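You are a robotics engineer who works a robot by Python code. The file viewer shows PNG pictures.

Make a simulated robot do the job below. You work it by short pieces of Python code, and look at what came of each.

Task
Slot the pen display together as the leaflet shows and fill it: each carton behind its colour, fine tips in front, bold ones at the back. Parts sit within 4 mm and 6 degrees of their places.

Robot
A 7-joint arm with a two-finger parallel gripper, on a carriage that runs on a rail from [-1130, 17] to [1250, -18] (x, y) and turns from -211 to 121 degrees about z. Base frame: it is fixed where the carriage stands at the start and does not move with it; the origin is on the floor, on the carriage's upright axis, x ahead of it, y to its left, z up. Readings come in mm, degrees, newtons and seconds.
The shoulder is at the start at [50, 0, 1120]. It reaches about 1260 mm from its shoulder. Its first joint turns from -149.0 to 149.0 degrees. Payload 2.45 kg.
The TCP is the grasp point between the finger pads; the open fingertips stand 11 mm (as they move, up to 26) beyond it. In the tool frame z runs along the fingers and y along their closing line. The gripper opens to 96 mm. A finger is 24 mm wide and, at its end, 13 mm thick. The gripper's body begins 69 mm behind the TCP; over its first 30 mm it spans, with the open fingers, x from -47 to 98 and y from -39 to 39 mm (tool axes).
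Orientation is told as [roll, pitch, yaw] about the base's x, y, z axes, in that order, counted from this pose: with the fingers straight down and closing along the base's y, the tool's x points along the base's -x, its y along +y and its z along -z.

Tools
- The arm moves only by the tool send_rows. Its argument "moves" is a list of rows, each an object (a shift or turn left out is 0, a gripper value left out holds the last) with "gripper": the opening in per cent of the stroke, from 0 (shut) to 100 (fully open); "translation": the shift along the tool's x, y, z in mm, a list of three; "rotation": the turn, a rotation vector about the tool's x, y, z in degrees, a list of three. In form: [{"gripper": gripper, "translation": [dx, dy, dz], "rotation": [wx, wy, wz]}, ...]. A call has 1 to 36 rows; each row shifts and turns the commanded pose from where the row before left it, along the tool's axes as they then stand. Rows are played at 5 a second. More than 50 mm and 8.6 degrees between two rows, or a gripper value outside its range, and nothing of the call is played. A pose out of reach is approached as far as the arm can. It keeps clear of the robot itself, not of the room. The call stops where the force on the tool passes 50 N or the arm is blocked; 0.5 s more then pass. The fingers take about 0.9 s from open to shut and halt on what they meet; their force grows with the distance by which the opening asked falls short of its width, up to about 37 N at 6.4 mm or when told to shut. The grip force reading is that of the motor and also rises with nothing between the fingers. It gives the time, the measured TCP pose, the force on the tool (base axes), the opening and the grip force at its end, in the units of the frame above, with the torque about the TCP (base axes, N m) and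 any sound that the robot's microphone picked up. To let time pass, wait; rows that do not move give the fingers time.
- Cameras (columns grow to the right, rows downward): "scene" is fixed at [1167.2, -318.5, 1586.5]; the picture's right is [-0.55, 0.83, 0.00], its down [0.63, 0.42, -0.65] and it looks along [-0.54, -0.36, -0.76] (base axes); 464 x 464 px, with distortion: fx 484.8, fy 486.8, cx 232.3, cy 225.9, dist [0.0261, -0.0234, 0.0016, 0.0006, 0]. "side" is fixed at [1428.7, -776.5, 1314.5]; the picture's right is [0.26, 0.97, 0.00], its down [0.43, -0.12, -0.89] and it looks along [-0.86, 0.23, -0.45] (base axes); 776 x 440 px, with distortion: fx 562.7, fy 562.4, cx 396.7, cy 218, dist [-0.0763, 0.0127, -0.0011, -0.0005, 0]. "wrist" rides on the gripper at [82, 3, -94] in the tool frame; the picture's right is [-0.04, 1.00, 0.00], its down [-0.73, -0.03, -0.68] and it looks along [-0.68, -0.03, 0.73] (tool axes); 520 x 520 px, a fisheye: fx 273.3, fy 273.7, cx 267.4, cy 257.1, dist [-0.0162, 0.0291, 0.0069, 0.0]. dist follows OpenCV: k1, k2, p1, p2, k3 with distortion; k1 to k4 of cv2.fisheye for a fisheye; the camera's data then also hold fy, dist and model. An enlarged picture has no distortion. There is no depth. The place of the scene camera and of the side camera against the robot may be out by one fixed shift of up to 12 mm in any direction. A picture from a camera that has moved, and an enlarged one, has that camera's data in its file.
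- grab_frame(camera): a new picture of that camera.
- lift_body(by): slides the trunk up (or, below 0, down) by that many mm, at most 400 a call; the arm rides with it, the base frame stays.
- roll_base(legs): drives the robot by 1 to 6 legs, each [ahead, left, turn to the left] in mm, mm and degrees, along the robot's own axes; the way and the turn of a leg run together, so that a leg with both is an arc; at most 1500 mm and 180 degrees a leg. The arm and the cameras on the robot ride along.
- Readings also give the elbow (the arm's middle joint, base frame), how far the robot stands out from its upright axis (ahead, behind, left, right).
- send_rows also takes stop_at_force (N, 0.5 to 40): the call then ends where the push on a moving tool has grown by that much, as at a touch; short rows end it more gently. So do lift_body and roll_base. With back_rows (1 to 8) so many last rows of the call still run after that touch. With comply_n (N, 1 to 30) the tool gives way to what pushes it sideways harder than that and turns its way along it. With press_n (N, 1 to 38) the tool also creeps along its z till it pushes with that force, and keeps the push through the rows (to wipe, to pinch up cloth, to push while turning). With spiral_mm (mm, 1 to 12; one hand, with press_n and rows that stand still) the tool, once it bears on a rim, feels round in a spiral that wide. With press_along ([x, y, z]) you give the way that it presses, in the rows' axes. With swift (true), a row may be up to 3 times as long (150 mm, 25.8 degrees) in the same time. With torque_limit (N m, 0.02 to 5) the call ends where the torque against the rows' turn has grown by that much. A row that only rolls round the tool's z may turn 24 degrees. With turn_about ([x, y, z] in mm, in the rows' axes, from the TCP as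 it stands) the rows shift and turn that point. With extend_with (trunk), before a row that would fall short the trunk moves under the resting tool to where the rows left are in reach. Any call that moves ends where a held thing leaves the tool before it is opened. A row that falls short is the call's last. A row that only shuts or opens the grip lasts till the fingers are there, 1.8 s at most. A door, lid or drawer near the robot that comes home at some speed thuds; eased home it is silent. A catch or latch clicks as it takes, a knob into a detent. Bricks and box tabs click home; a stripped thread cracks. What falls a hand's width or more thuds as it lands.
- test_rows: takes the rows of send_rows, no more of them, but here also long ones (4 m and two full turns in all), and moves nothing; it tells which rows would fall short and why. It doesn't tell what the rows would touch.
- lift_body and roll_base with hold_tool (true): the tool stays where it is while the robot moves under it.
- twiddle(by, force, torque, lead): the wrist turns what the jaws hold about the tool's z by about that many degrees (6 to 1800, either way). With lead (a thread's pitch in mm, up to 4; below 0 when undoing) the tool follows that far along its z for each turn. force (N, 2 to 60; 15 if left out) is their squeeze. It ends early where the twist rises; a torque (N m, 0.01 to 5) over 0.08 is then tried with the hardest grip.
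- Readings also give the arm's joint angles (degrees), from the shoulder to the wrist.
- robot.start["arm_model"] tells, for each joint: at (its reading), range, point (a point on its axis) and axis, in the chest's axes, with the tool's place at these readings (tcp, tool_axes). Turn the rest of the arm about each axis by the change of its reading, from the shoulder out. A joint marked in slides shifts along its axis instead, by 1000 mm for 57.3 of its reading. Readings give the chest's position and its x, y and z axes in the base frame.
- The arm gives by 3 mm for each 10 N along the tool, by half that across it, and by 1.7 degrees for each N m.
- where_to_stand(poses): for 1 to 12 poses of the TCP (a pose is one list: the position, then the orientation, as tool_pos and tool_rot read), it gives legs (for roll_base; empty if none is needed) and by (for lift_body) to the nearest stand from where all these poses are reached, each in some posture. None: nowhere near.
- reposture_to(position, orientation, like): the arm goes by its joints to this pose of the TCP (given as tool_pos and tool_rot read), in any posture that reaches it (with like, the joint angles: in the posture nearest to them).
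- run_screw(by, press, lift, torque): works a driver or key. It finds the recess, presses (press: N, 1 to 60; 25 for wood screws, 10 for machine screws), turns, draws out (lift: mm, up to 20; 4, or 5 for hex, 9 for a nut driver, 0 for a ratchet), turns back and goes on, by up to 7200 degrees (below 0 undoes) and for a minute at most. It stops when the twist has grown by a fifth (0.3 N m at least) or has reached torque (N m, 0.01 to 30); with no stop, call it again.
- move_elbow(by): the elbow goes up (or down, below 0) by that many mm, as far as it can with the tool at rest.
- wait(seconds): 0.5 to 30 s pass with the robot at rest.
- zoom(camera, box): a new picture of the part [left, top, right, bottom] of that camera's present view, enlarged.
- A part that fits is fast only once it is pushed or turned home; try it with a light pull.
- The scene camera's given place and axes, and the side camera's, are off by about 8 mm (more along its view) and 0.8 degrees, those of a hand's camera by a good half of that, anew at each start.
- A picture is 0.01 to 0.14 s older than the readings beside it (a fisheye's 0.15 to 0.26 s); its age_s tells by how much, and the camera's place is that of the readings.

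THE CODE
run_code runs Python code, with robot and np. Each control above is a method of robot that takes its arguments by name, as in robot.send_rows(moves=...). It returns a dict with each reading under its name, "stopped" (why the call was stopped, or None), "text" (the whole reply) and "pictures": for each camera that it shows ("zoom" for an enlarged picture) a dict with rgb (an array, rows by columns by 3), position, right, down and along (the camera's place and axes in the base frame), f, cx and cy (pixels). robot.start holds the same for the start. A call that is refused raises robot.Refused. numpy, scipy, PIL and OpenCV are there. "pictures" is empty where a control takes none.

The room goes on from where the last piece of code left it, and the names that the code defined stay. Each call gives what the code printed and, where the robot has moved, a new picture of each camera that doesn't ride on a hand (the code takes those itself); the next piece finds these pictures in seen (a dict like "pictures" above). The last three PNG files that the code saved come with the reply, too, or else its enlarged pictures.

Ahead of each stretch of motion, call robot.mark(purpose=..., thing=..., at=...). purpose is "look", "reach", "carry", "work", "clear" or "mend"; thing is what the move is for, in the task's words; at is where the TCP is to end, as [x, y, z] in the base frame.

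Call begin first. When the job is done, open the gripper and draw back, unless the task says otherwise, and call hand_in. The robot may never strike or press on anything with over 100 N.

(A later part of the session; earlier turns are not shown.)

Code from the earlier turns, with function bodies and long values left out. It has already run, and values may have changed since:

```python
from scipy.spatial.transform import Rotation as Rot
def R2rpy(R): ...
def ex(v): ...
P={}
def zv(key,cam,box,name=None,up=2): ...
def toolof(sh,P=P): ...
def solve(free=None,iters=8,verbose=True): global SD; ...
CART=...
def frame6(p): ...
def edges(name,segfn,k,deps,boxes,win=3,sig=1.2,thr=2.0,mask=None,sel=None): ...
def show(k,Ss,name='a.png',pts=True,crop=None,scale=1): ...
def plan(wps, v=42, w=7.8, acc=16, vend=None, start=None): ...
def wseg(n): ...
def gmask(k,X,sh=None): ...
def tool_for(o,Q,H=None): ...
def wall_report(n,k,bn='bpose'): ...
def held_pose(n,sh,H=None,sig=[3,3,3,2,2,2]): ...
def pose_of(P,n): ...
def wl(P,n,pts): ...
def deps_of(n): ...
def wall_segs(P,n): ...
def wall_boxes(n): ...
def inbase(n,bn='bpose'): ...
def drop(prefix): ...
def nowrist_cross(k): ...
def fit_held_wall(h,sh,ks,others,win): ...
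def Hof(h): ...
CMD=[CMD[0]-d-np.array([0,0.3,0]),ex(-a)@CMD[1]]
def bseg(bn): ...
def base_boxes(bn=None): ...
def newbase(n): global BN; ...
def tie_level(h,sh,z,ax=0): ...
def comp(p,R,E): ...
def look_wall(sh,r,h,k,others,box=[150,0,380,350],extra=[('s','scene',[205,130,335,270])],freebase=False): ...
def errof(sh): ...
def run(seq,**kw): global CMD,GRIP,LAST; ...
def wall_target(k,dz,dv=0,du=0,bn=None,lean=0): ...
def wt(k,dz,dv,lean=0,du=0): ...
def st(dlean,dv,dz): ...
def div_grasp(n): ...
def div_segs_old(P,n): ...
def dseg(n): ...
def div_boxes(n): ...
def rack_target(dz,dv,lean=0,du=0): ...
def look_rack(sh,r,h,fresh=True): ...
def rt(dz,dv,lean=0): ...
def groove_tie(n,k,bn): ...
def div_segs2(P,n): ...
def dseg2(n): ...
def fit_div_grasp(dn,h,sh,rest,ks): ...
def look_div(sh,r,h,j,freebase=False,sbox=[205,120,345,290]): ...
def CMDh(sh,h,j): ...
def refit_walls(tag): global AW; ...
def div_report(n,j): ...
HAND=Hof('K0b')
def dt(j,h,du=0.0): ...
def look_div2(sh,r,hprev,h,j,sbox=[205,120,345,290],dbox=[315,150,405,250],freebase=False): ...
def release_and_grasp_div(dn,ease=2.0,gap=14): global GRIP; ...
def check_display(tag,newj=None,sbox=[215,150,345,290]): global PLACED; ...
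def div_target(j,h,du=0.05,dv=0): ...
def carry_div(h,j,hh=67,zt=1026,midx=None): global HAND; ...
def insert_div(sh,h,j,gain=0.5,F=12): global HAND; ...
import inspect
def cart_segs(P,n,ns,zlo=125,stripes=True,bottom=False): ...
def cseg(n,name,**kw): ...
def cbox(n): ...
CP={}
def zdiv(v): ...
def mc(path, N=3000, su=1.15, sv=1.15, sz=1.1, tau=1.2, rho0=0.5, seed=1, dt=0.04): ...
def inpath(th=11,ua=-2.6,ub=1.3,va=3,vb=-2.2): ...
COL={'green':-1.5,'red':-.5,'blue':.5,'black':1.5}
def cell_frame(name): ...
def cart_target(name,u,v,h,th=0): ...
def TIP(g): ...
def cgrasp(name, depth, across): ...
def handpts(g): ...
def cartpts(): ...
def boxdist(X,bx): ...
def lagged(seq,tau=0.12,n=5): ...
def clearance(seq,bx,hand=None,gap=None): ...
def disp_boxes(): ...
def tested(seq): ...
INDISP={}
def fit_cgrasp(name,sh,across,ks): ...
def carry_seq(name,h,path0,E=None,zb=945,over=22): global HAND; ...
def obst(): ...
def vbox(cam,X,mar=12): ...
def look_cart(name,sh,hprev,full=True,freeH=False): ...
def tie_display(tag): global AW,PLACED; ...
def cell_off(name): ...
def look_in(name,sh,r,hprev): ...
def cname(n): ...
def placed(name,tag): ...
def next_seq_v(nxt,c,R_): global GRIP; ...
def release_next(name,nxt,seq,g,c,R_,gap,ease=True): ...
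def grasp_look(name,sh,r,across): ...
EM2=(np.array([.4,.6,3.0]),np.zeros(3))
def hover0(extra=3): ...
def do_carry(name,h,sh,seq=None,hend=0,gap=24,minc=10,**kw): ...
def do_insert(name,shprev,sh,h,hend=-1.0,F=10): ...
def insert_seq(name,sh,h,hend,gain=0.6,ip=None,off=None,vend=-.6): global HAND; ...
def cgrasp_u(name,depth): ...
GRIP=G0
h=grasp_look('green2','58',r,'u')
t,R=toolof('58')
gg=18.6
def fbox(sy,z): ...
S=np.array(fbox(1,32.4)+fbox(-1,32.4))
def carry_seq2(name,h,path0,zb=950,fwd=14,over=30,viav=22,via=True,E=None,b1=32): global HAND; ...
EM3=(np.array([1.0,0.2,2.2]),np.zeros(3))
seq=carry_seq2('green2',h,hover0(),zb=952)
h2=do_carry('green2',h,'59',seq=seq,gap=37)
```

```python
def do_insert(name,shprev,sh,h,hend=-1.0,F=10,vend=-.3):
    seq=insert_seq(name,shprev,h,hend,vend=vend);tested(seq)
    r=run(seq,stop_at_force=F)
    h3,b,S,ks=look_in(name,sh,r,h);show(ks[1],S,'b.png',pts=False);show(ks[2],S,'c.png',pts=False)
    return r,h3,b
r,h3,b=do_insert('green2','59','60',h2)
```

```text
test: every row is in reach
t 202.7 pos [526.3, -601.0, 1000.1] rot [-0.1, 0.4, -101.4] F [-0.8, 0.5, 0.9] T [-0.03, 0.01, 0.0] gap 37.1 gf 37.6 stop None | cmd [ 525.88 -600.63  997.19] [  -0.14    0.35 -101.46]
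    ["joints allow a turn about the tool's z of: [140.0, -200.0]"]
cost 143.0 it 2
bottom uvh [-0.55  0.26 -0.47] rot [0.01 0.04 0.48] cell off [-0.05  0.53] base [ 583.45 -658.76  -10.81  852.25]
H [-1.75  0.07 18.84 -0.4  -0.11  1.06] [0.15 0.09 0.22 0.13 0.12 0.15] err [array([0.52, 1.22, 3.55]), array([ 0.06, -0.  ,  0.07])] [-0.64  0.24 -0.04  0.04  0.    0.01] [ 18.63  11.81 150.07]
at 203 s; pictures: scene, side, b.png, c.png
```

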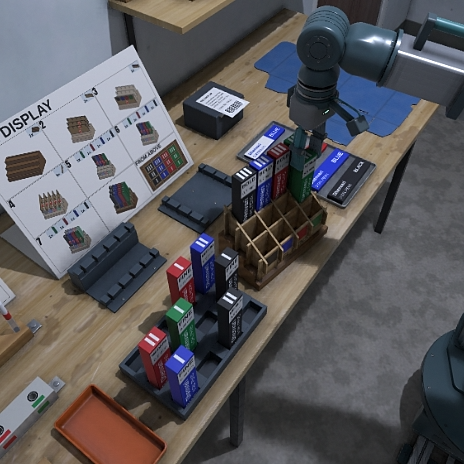

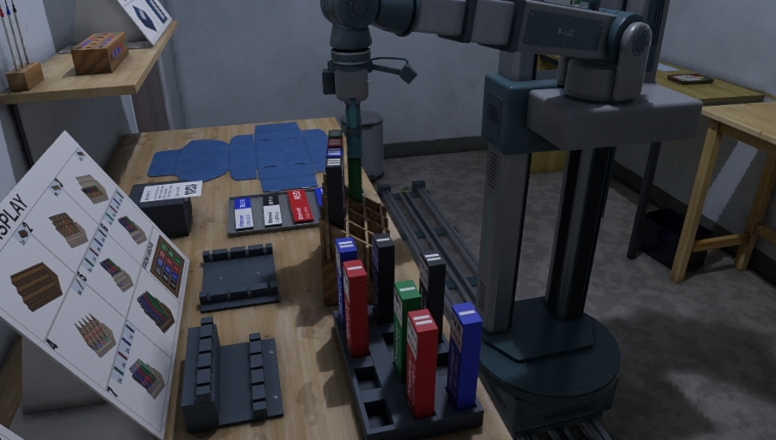

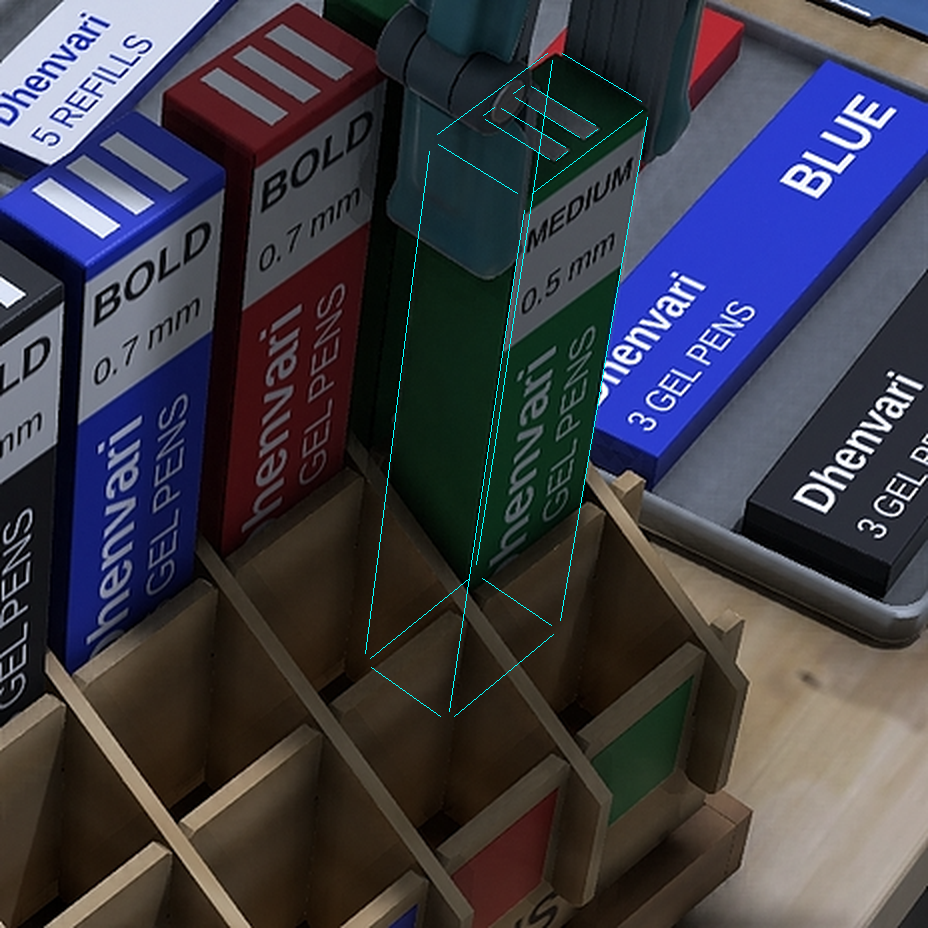

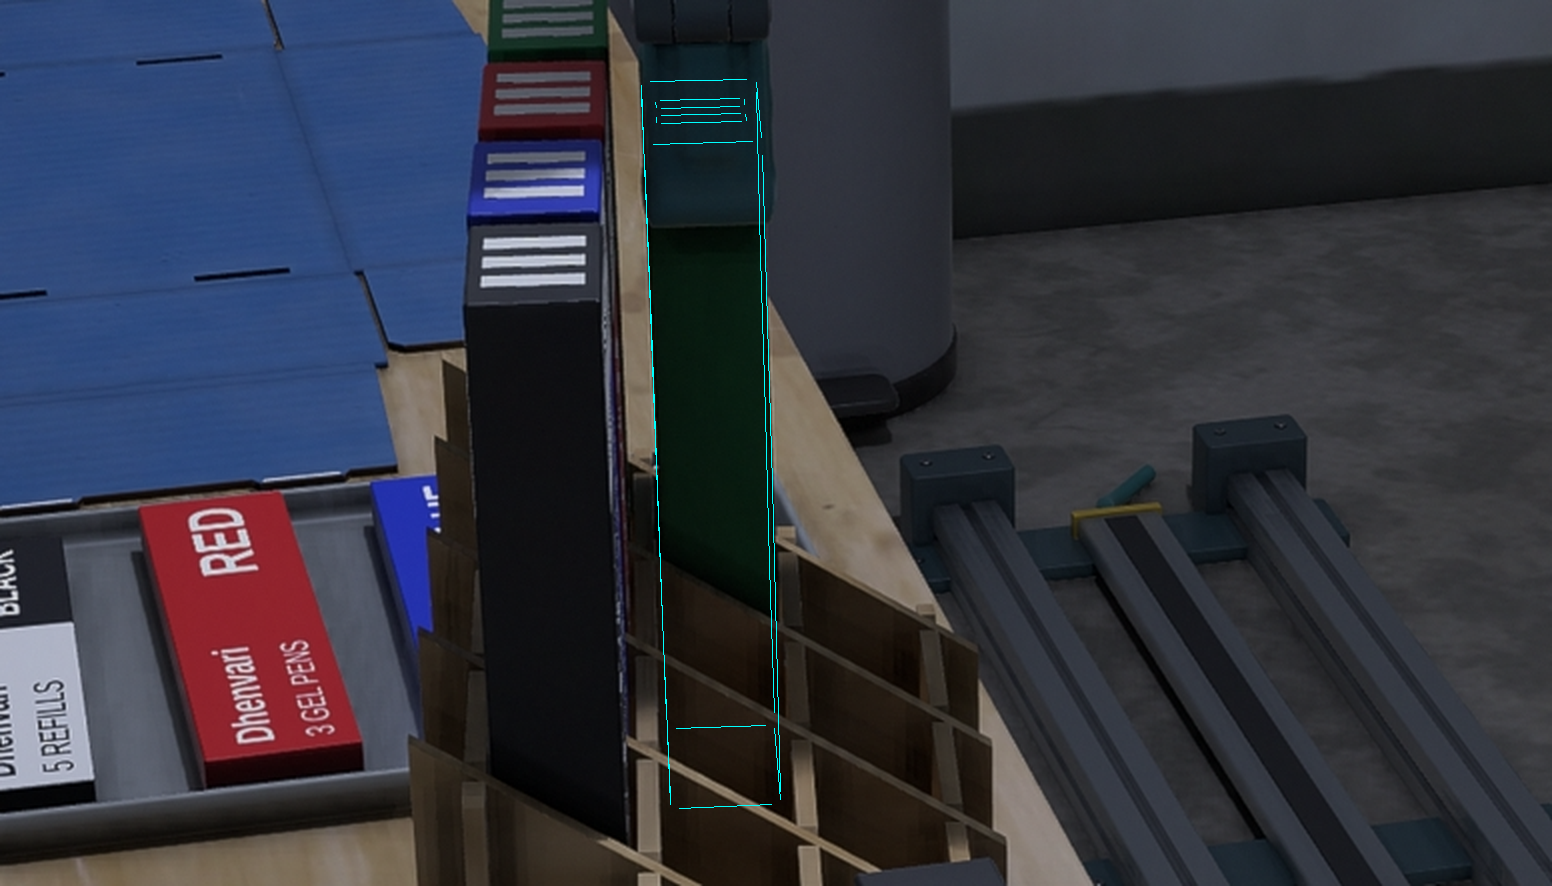

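```python
def next_seq_u(name,nxt,c,R_,depth,up=26,fwd=12,zt=1000):
    global GRIP
    g,Rg=cgrasp_u(nxt,depth);g2,Rg2=comp(g,Rg,EM2);O,Q=cell_frame(name)
    G0=GRIP;GRIP=48/.96
    p1=c+Q@[4,fwd,up];p2=np.array([g2[0],g2[1],zt]);wps=[(p1,None,up*.5,None)]
    # stay in front of the higher row as far as the display's end
    uu=(Q.T@(p1-O))[0]+COL[name[:-1]]*44.47;a=Q.T@(p2-p1);s=(125-uu)/a[0]
    if 0.2<s<.8 and a[1]*s<4: wps.append((p1+(p2-p1)*s+Q[:,1]*(4-a[1]*s),ex(Rot.from_matrix(Rg2@R_.T).as_rotvec(degrees=True)*s)@R_,50,None))
    wps+=[(p2,Rg2,min(40,(zt-g2[2])*.72),None),(g2,None,0,None)]
    seq=plan(wps,v=46,w=8.2,vend=9,start=[c,R_]);GRIP=G0
    return seq,g
def go_next(name,nxt,sh,depth,tag,ease=0,**kw):
    placed(name,tag)
    c=CMD[0]+[0,0,ease];R_=CMD[1].copy()
    seq,g=next_seq_u(name,nxt,c,R_,depth,**kw);cl=clearance(seq,obst(),gap=48);print(len(seq),cl);tested(seq)
    assert cl.min()>1.0 and cl[2:-6].min()>9
    r=release_next(name,nxt,seq,g,c,R_,48,ease=False)
    return grasp_look(nxt,sh,r,'u')
h=go_next('green2','red2','61',10.5,'60')
```

```text
15 [ 4.5  0.8  3.   6.3 22.8 33.1 38.1 47.8 47.5 45.1 42.2 26.3  7.4  4.   4.3  4.8  4.8]
test: every row is in reach
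Traceback (most recent call last):
  File "code99", line 19, in <module>
    h=go_next('green2','red2','61',10.5,'60')
  File "code99", line 16, in go_next
    assert cl.min()>1.0 and cl[2:-6].min()>9
           ^^^^^^^^^^^^^^^^^^^^^^^^^^^^^^^^^
AssertionError
at 203 s; pictures: scene, side
```

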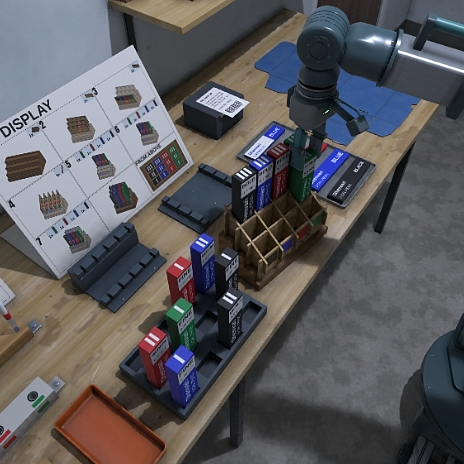

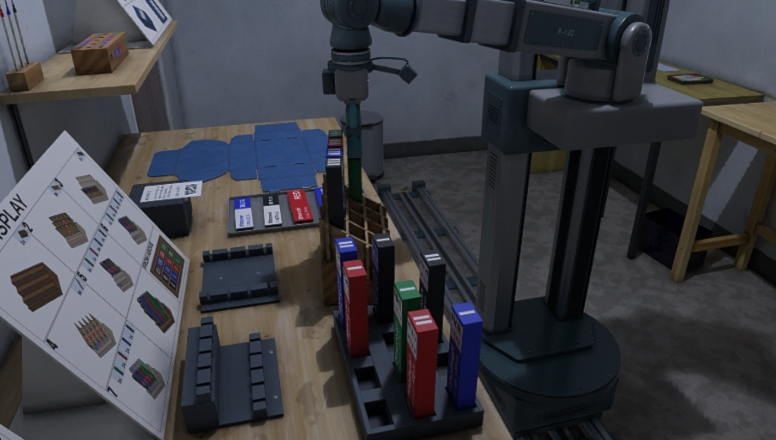

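```python
src=inspect.getsource(next_seq_u).replace("c+Q@[4,fwd,up]","c+Q@[0,fwd,up]").replace("(p1,None,up*.5,None)","(p1,None,up*.36,None)");exec(src)
h=go_next('green2','red2','61',10.5,'60',up=42,fwd=14)
```

```text
15 [ 4.4  4.4  9.4 18.8 21.2 33.6 38.5 44.8 52.2 48.1 44.  28.2  8.2  3.9  4.2  4.7  4.8]
test: every row is in reach
t 203.5 pos [526.6, -599.0, 1000.2] rot [-0.2, 0.4, -101.4] F [-0.3, -0.6, 0.6] T [0.01, 0.02, 0.02] gap 48.1 gf 0.1 stop None | cmd [ 525.88 -600.63  997.19] [  -0.14    0.35 -101.46]
    ['mean force: [0.09, 0.25, 0.4]', "joints allow a turn about the tool's z of: [140.0, -200.0]"]
t 207.6 pos [954.0, -612.0, 952.4] rot [0.2, 0.4, -91.1] F [0.7, 0.0, -0.2] T [0.02, -0.02, -0.02] gap 37.5 gf 37.2 stop None | cmd [ 953.47 -614.02  946.5 ] [  0.     0.   -90.85]
    ['mean force: [0.06, 0.12, -0.08]', "joints allow a turn about the tool's z of: [120.0, -210.0]"]
cost 41.0 it 2
H [-0.81  0.13 23.26 -0.27  0.23 -0.32] [0.11 0.1  0.18 0.08 0.1  0.15] err [array([0.35, 0.3 , 4.3 ]), array([ 0.31, -0.24, -0.34])] [-0.12  0.66  0.37 -0.01  0.02  0.05]
at 208 s; pictures: scene, side, a.png
```

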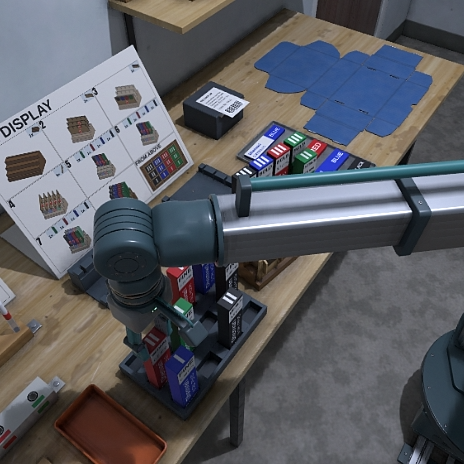

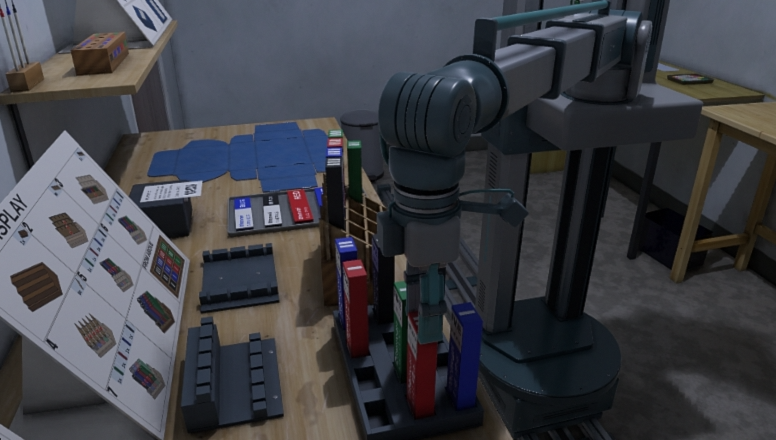

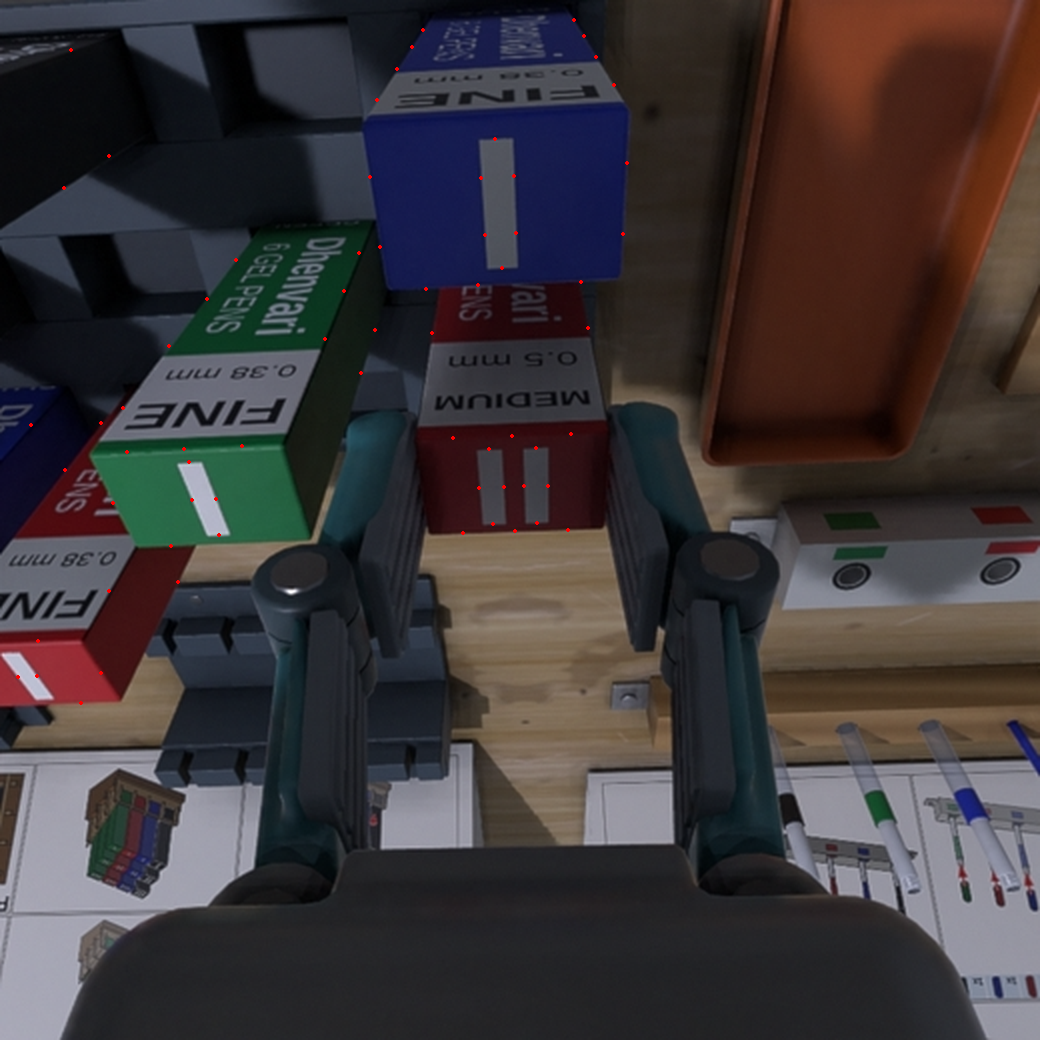

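```python
seq=carry_seq2('red2',h,hover0(),zb=953)
h2=do_carry('red2',h,'62',seq=seq,gap=37,hend=11)
```

```text
16 [10.4 10.4 18.  22.9 20.6 10.9 19.8 23.  19.3 17.7 22.1 27.8 21.   8.3  5.2  3.1  3.1  3.1]
test: every row is in reach
t 211.2 pos [605.0, -611.8, 1072.2] rot [-11.7, 0.8, -100.8] F [0.0, -0.4, -0.2] T [0.0, -0.02, 0.03] gap 37.5 gf 36.9 stop None | cmd [ 603.04 -613.06 1069.43] [ -11.77    0.33 -100.56]
    ["joints allow a turn about the tool's z of: [130.0, -200.0]"]
cost 161.0 it 2
bottom uvh [-1.66  3.67 68.98] rot [ 0.36 12.04  0.4 ] cell off [-0.08  0.31] base [ 583.5  -658.58  -10.82  852.25]
H [-1.22  0.1  23.96 -0.47  0.29  0.24] [0.14 0.09 0.2  0.06 0.08 0.17] err [array([1.73, 0.8 , 2.1 ]), array([ 0.47, -0.1 , -0.24])] [ 1.01 -0.16  1.03  0.04 -0.02 -0.01] [ 18.63  11.81 150.07]
at 211 s; pictures: scene, side, a.png, b.png
```

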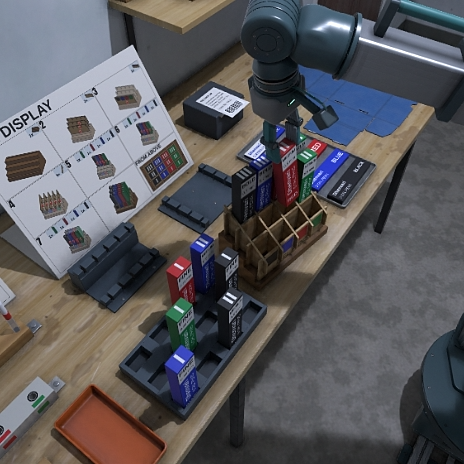

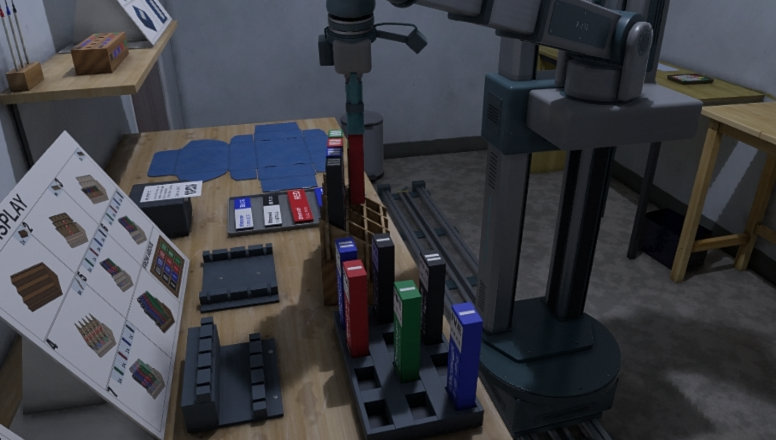

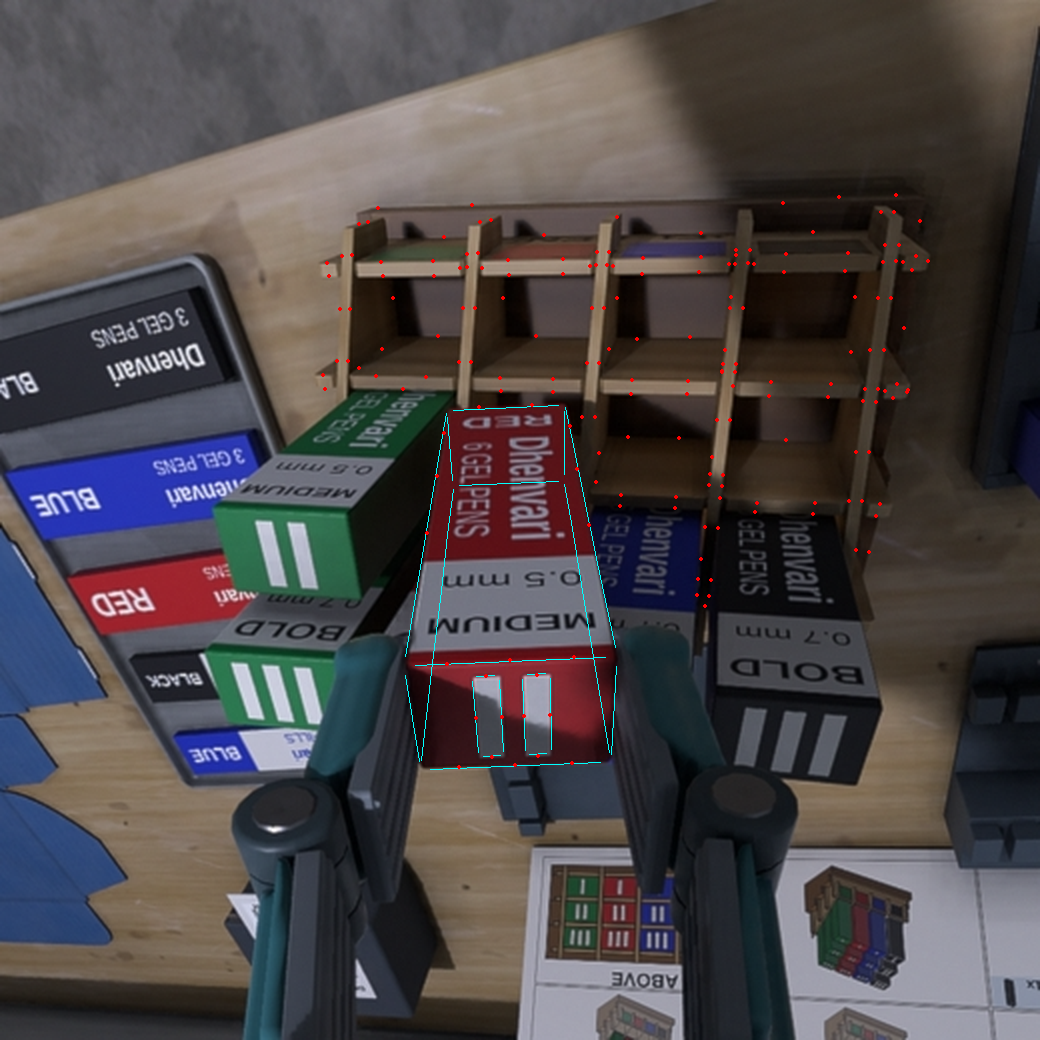

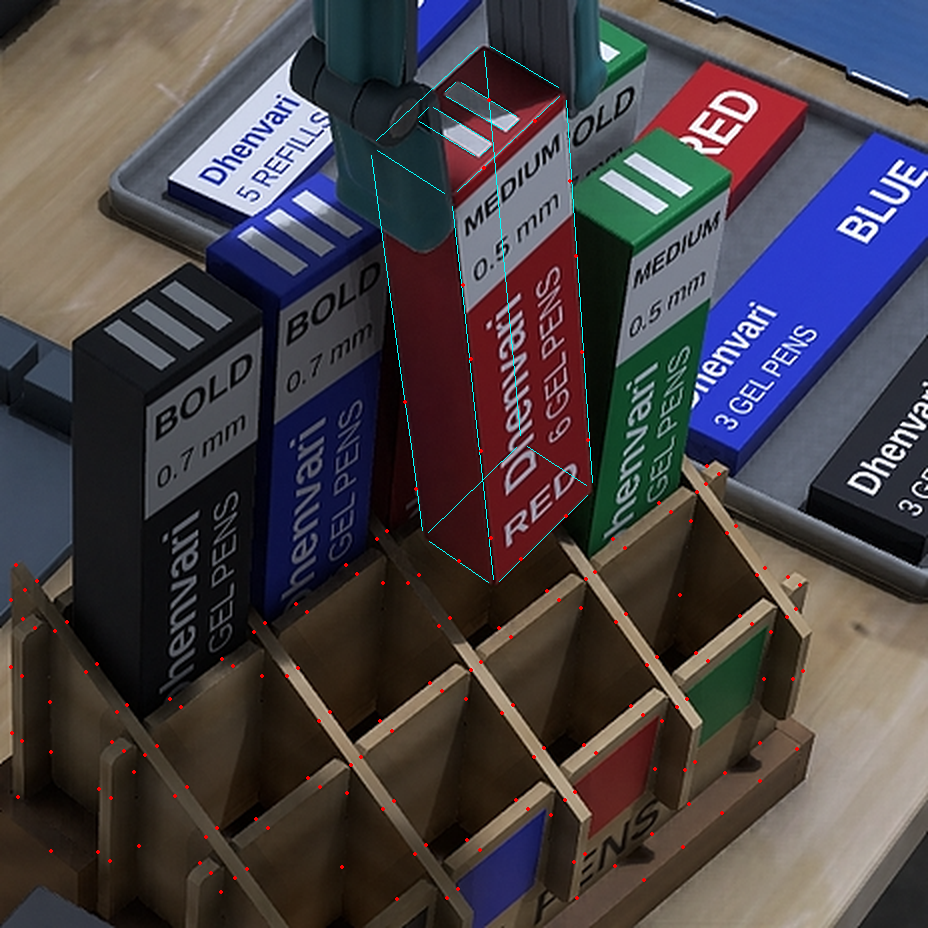

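```python
hend=32.4-P[h2][2]+2.0;print(hend)
r,h3,b=do_insert('red2','62','63',h2,hend=hend,F=9)
```

```text
10.44132645149283
test: every row is in reach
t 215.8 pos [569.5, -608.8, 1016.3] rot [0.1, 0.5, -101.2] F [0.4, -0.1, -1.0] T [0.01, 0.03, 0.04] gap 37.5 gf 37.4 stop None | cmd [ 569.43 -609.21 1013.99] [   0.28    0.36 -101.  ]
    ["joints allow a turn about the tool's z of: [140.0, -200.0]"]
cost 178.5 it 2
bottom uvh [-1.73  1.05 10.12] rot [0.46 0.28 0.18] cell off [0.1  0.21] base [ 583.59 -658.88  -10.91  852.25]
H [-1.11  0.07 23.62 -0.05  0.41  0.51] [0.14 0.09 0.21 0.11 0.11 0.19] err [array([0.02, 0.43, 2.12]), array([ 0.17,  0.12, -0.25])] [-1.64  0.17  1.13  0.    0.01  0.03] [ 18.63  11.81 150.07]
at 216 s; pictures: scene, side, b.png, c.png
```

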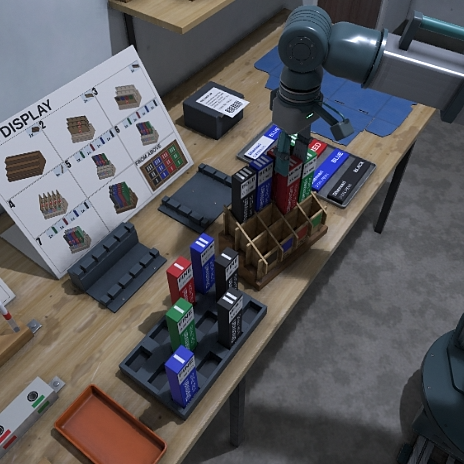

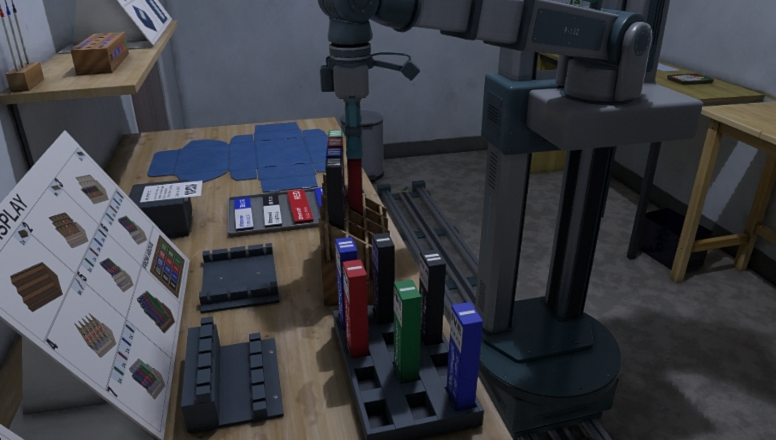

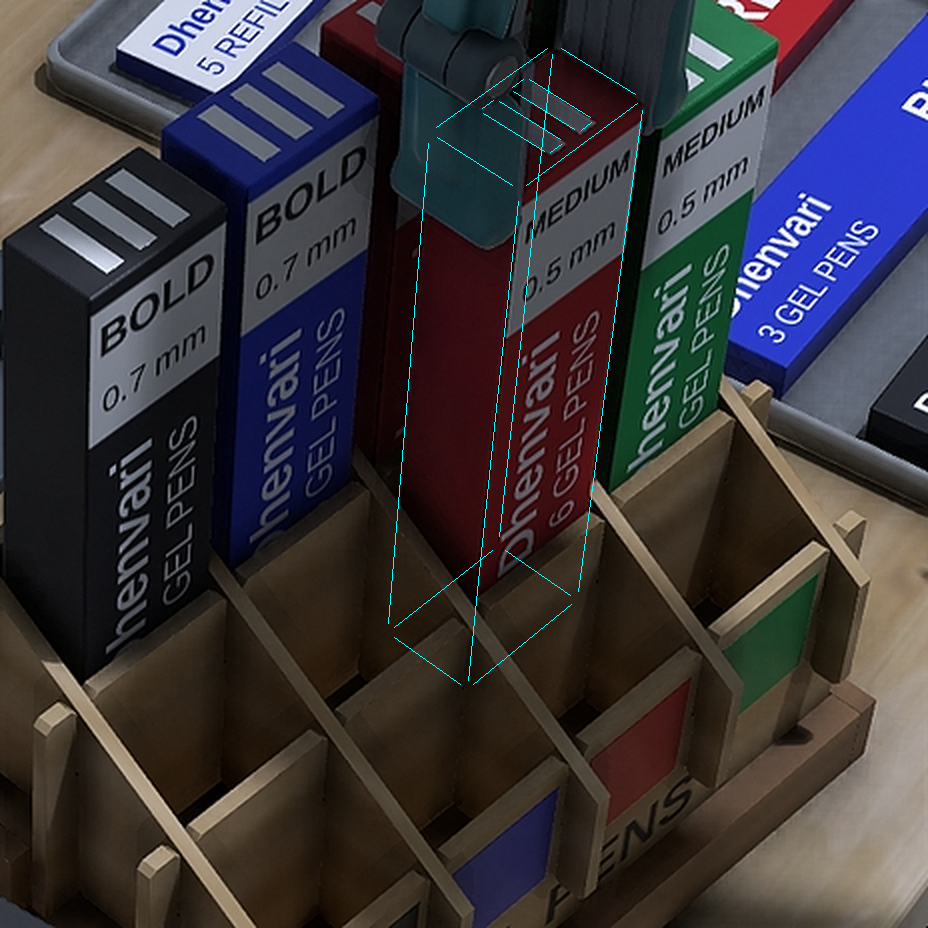

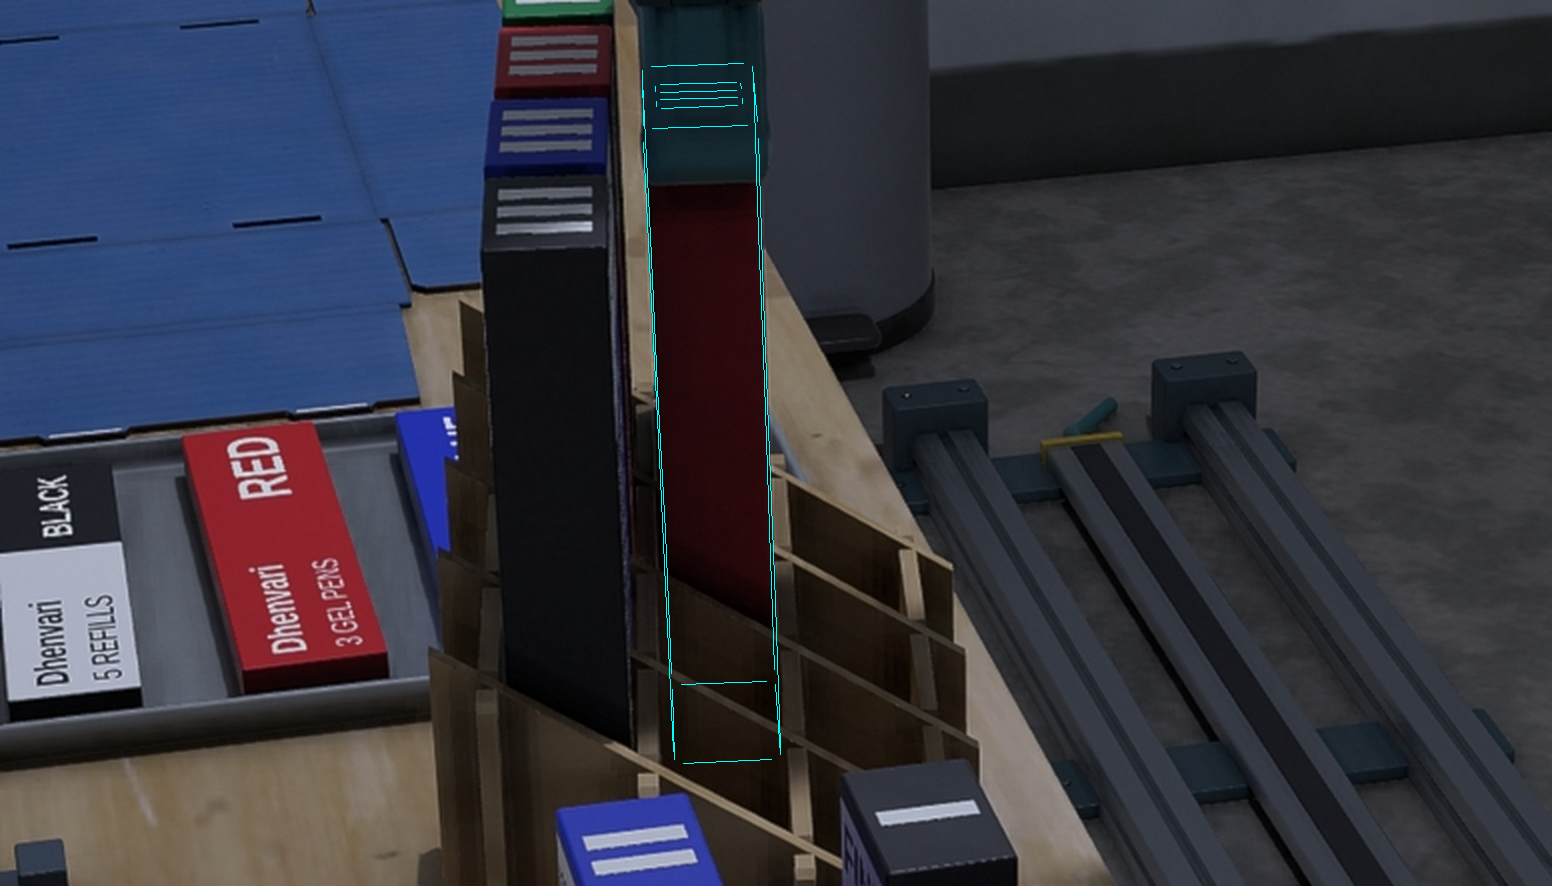

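```python
placed('red2','63');c=CMD[0].copy();R_=CMD[1].copy()
seq,g=next_seq_u('red2','blue2',c,R_,11,up=30,fwd=14,zt=1010);cl=clearance(seq,obst(),gap=48);print(len(seq),cl)
for s in seq: print(s[0].round(1),R2rpy(s[1]).round(1))
```

```text
11 [ 0.7  6.3 16.6 20.1 18.8 13.1 11.9 24.8  6.6  4.7  4.7  4.9  4.9]
[ 570.  -606.  1020.9] [   0.3    0.4 -101. ]
[ 573.5 -597.4 1040.2] [   0.3    0.4 -101. ]
[ 607.8 -601.4 1038. ] [  0.2   0.3 -99.2]
[ 649.7 -608.3 1030.9] [  0.2   0.2 -97.1]
[ 691.5 -616.2 1023.8] [  0.1   0.1 -94.6]
[ 730.1 -632.1 1017. ] [  0.1   0.1 -92.8]
[ 756.4 -653.9 1007.2] [  0.    0.  -91.2]
[ 765.9 -662.5  982.9] [  0.    0.  -90.8]
[ 766.7 -663.2  962.7] [  0.    0.  -90.8]
[ 766.7 -663.2  950.4] [  0.    0.  -90.8]
[ 766.7 -663.2  946. ] [  0.    0.  -90.8]
at 216 s; pictures: none, as the robot has not moved
```

```python
def go_next(name,nxt,sh,depth,tag,ease=0,**kw):
    placed(name,tag)
    c=CMD[0]+[0,0,ease];R_=CMD[1].copy()
    seq,g=next_seq_u(name,nxt,c,R_,depth,**kw);cl=clearance(seq,obst(),gap=48);print(len(seq),cl);tested(seq)
    assert cl[1:].min()>3.0 and cl[2:-6].min()>9
    r=release_next(name,nxt,seq,g,c,R_,48,ease=False)
    h=grasp_look(nxt,sh,r,'u');check_cartons(sh);return h
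def check_cartons(tag,showit=True):
    X=np.array([cart_target(n,0,0,hh)[0]+[x,y,0] for n in CART for hh in(0,-100) for x in(-22,22) for y in(-14,14)])
    zv('sc'+tag,'scene',vbox('scene',X,6));zv('dc'+tag,'side',vbox('side',X,6));ks=['sc'+tag,'dc'+tag]
    for n in list(INDISP): placed(n,'c'+tag)
    for win in (5,3,2):
        bx=obst()
        for k in ks:
            for n,m in INDISP.items(): edges(m,cseg(m,n,zlo=100),k,[m],bx,win,mask=gmask)
        solve(free=list(INDISP.values()),iters=3,verbose=False)
    for n,m in INDISP.items():
        o,R=frame6(P[m]);o0,Q=cart_target(n,0,0,0);print(n,'top off',(Q.T@(o-o0)).round(1),'rot',Rot.from_matrix(Q.T@R).as_rotvec(degrees=True).round(1),'sd',SD[m][:3].round(1))
    if showit: show(ks[1],[cart_segs(P,m,int(n[-1]),zlo=60,stripes=False) for n,m in INDISP.items()],'c.png',pts=False)
    return ks
h=go_next('red2','blue2','64',11,'63',ease=1.0,up=30,fwd=14,zt=1010)
```

```text
11 [ 0.8  7.  16.6 20.4 18.8 13.1 11.9 24.8  6.6  4.7  4.7  4.9  4.9]
test: every row is in reach
t 216.4 pos [569.1, -609.0, 1018.1] rot [0.1, 0.5, -101.2] F [0.0, 0.3, 0.2] T [0.01, 0.01, 0.0] gap 48.5 gf 0.0 stop None | cmd [ 569.43 -609.21 1014.99] [   0.28    0.36 -101.  ]
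    ["joints allow a turn about the tool's z of: [140.0, -200.0]"]
t 219.9 pos [768.5, -661.6, 950.8] rot [-0.1, -0.1, -90.9] F [0.6, -0.6, 1.1] T [0.02, -0.03, -0.01] gap 37.0 gf 37.3 stop None | cmd [ 766.68 -663.16  946.  ] [  0.     0.   -90.85]
    ['mean force: [0.15, -0.15, -0.14]', "joints allow a turn about the tool's z of: [130.0, -200.0]"]
cost 43.3 it 2
H [-1.29  0.14 21.42 -0.03 -0.17  0.03] [0.12 0.1  0.2  0.09 0.12 0.15] err [array([0.77, 0.82, 2.91]), array([ 0.02,  0.15, -0.2 ])] [-0.16  0.04 -0.46 -0.01  0.04  0.  ]
green3 top off [-0.2  0.4  0.1] rot [-0.5 -0.2  0. ] sd [1.2 0.6 1.1]
red3 top off [-1.6 -0.   2.7] rot [-0.4  0.1  0.6] sd [1.1 0.6 1.1]
blue3 top off [-0.4  1.2 -1.3] rot [-0.8 -0.7 -1.4] sd [1.1 0.6 1.1]
black3 top off [-1.   0.5  0.4] rot [-0.  -0.3  0.5] sd [1.  0.7 1.2]
green2 top off [-0.3  0.4  0. ] rot [0.1 0.1 0.3] sd [1.4 0.8 2. ]
red2 top off [ 0.5  1.8 -2.6] rot [0.  0.2 0.4] sd [1.1 0.5 1.2]
at 220 s; pictures: scene, side, a.png, c.png
```

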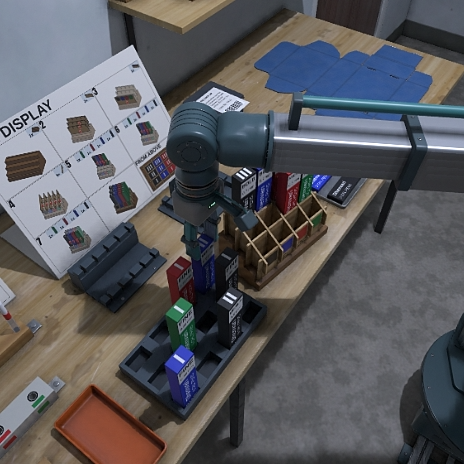

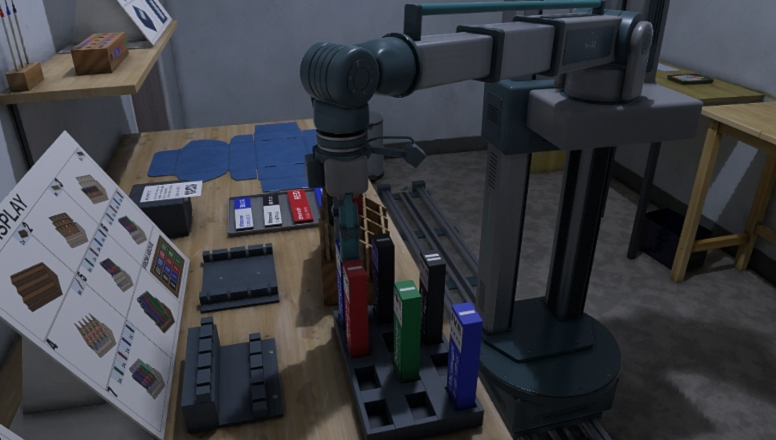

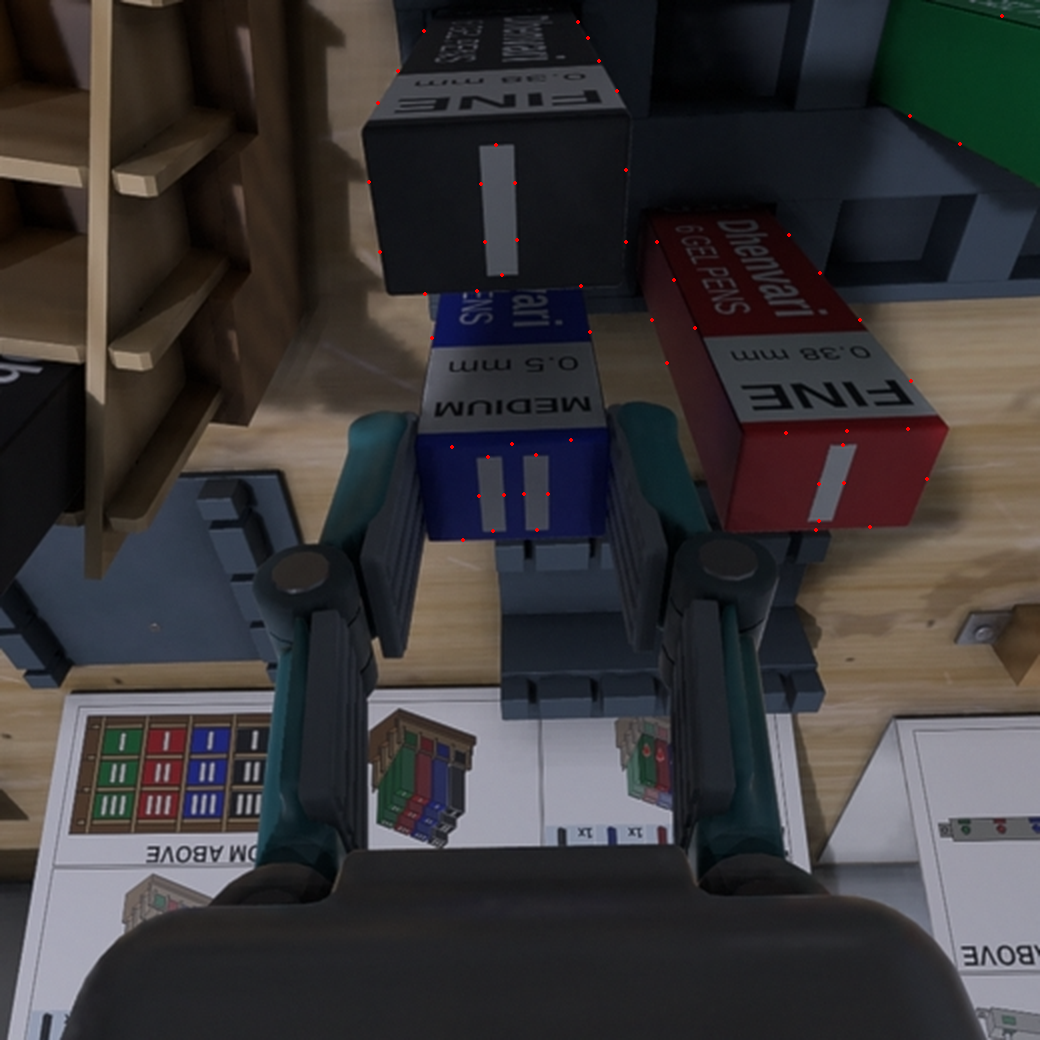

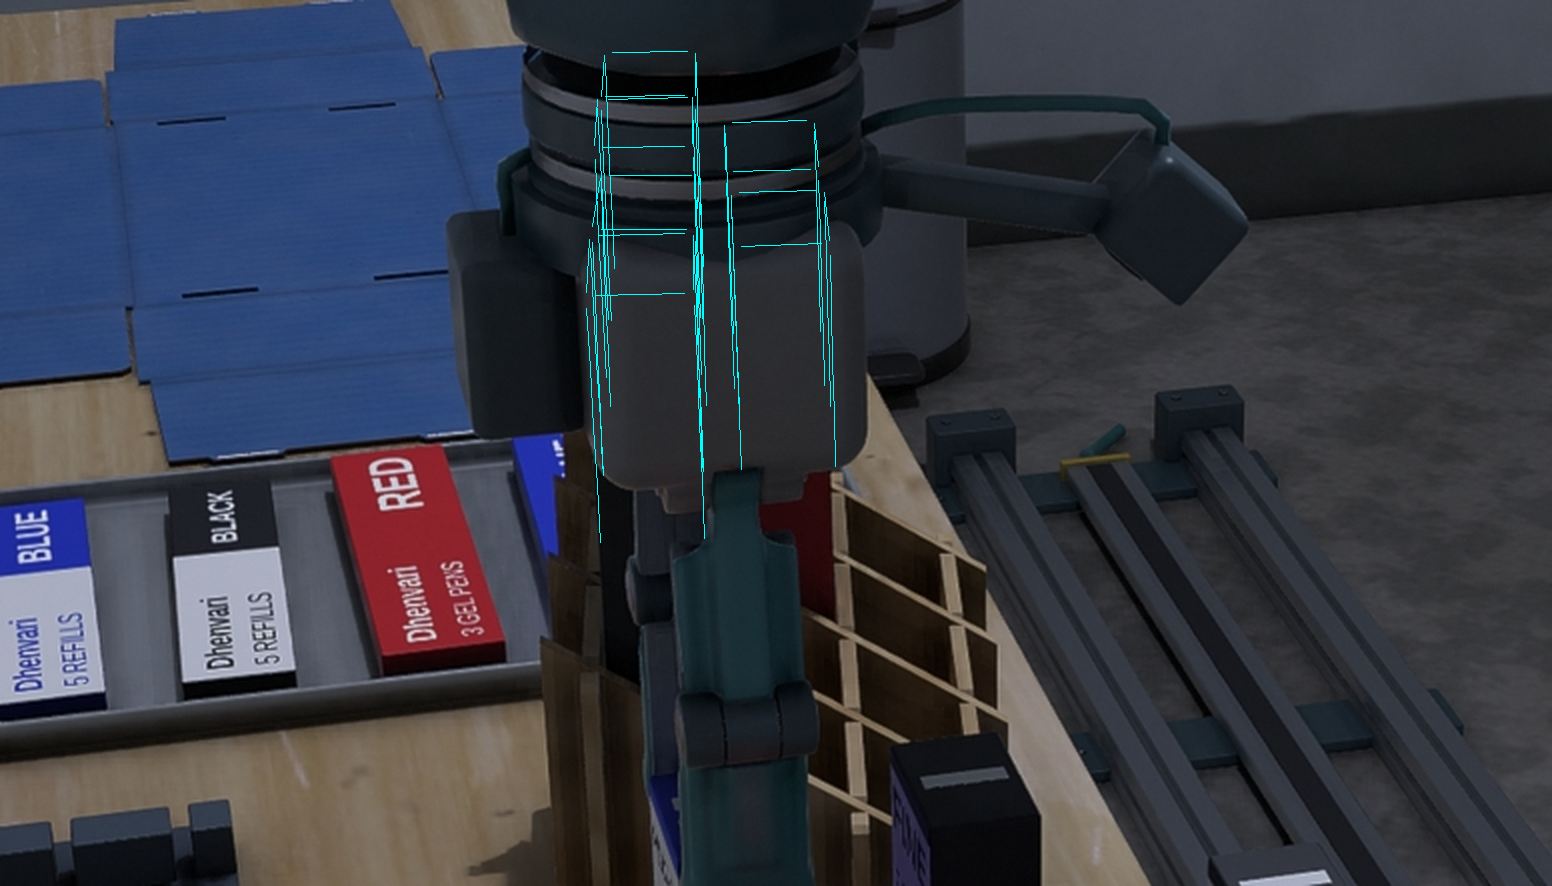

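```python
for n in list(INDISP): placed(n,'n64')
for kw in [dict(zb=950),dict(zb=950,viav=10),dict(zb=950,viav=0,b1=26),dict(zb=950,via=False,fwd=16),dict(zb=950,viav=8,b1=24)]:
    seq=carry_seq2('blue2',h,hover0(),**kw);print(kw,len(seq),clearance(seq,obst(),HAND,37))
```

```text
{'zb': 950} 12 [11.3 11.3 16.  24.  24.4 16.3 13.5 20.2 17.7  7.7  5.1  3.4  3.4  3.4]
{'zb': 950, 'viav': 10} 12 [11.3 11.3 15.8 24.  24.4 19.  14.6 13.1 17.5  7.6  5.1  3.4  3.4  3.4]
{'zb': 950, 'viav': 0, 'b1': 26} 12 [11.3 11.3 15.7 24.  24.4 22.1  8.8  7.2 13.3  7.6  5.1  3.4  3.4  3.4]
{'zb': 950, 'via': False, 'fwd': 16} 12 [11.3 11.3 15.9 24.  24.4 22.6  4.8  5.6 13.4  7.4  5.1  3.4  3.4  3.4]
{'zb': 950, 'viav': 8, 'b1': 24} 12 [11.3 11.3 15.8 24.  24.4 20.  13.6 11.9 16.7  7.6  5.1  3.4  3.4  3.4]
at 220 s; pictures: none, as the robot has not moved
```

```python
seq=carry_seq2('blue2',h,hover0(),zb=952)
h2=do_carry('blue2',h,'65',seq=seq,gap=37,hend=13)
def check_wrist(sh,extra=()):
    ks=['w'+sh,'s'+sh]
    for n in list(INDISP): placed(n,'c'+sh)
    for win in (6,3,2):
        bx=obst()+list(extra)
        for k in ks:
            for n,m in INDISP.items(): edges(m,cseg(m,n,zlo=100),k,[m],bx,win,mask=gmask)
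        solve(free=list(INDISP.values()),iters=3,verbose=False)
    for n,m in INDISP.items():
        o,R=frame6(P[m]);o0,Q=cart_target(n,0,0,0);print(n,'top off',(Q.T@(o-o0)).round(1),'rot',Rot.from_matrix(Q.T@R).as_rotvec(degrees=True).round(1),'sd',SD[m][:3].round(1))
    for n in list(INDISP): placed(n,'n'+sh)
check_wrist('65',cbox((h2,'65')))
```

```text
12 [11.3 11.3 16.2 24.  24.4 17.5 15.4 20.2 17.8  7.7  5.1  3.4  3.4  3.4]
test: every row is in reach
t 222.9 pos [648.1, -620.6, 1072.2] rot [-12.2, 0.0, -101.1] F [-0.2, 1.2, -0.1] T [0.0, -0.02, 0.0] gap 37.0 gf 36.5 stop None | cmd [ 646.81 -621.02 1067.6 ] [ -12.17    0.02 -100.95]
    ["joints allow a turn about the tool's z of: [130.0, -210.0]"]
cost 159.2 it 2
bottom uvh [-1.55  1.69 71.02] rot [-0.08 12.16  0.46] cell off [ 0.08 -0.09] base [ 583.64 -658.66  -10.87  852.25]
H [-1.72  0.13 22.12 -0.25 -0.02  0.51] [0.15 0.09 0.21 0.07 0.07 0.2 ] err [array([1.97, 0.19, 4.07]), array([ 0.09, -0.  , -0.02])] [ 1.39  0.96  0.32  0.1  -0.02 -0.03] [ 18.63  11.81 150.07]
green3 top off [-0.3  1.4  1.2] rot [-0.7  0.5  0.4] sd [1.  0.5 1. ]
red3 top off [-0.8  0.6  0.3] rot [-0.4 -0.4 -0.1] sd [1.  0.7 1.2]
blue3 top off [ 0. -0. -0.] rot [0.  0.  0.1] sd [1.1 1.1 2. ]
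black3 top off [-0.5  0.8  1.2] rot [ 0.1 -0.5 -0. ] sd [0.7 0.5 0.8]
green2 top off [-0.4  0.5 -0.4] rot [-0.1 -0.  -0.1] sd [0.8 0.3 0.8]
red2 top off [-1.5  0.5 -0.2] rot [ 0.1 -0.2 -0. ] sd [0.4 0.2 0.5]
at 223 s; pictures: scene, side, a.png, b.png
```

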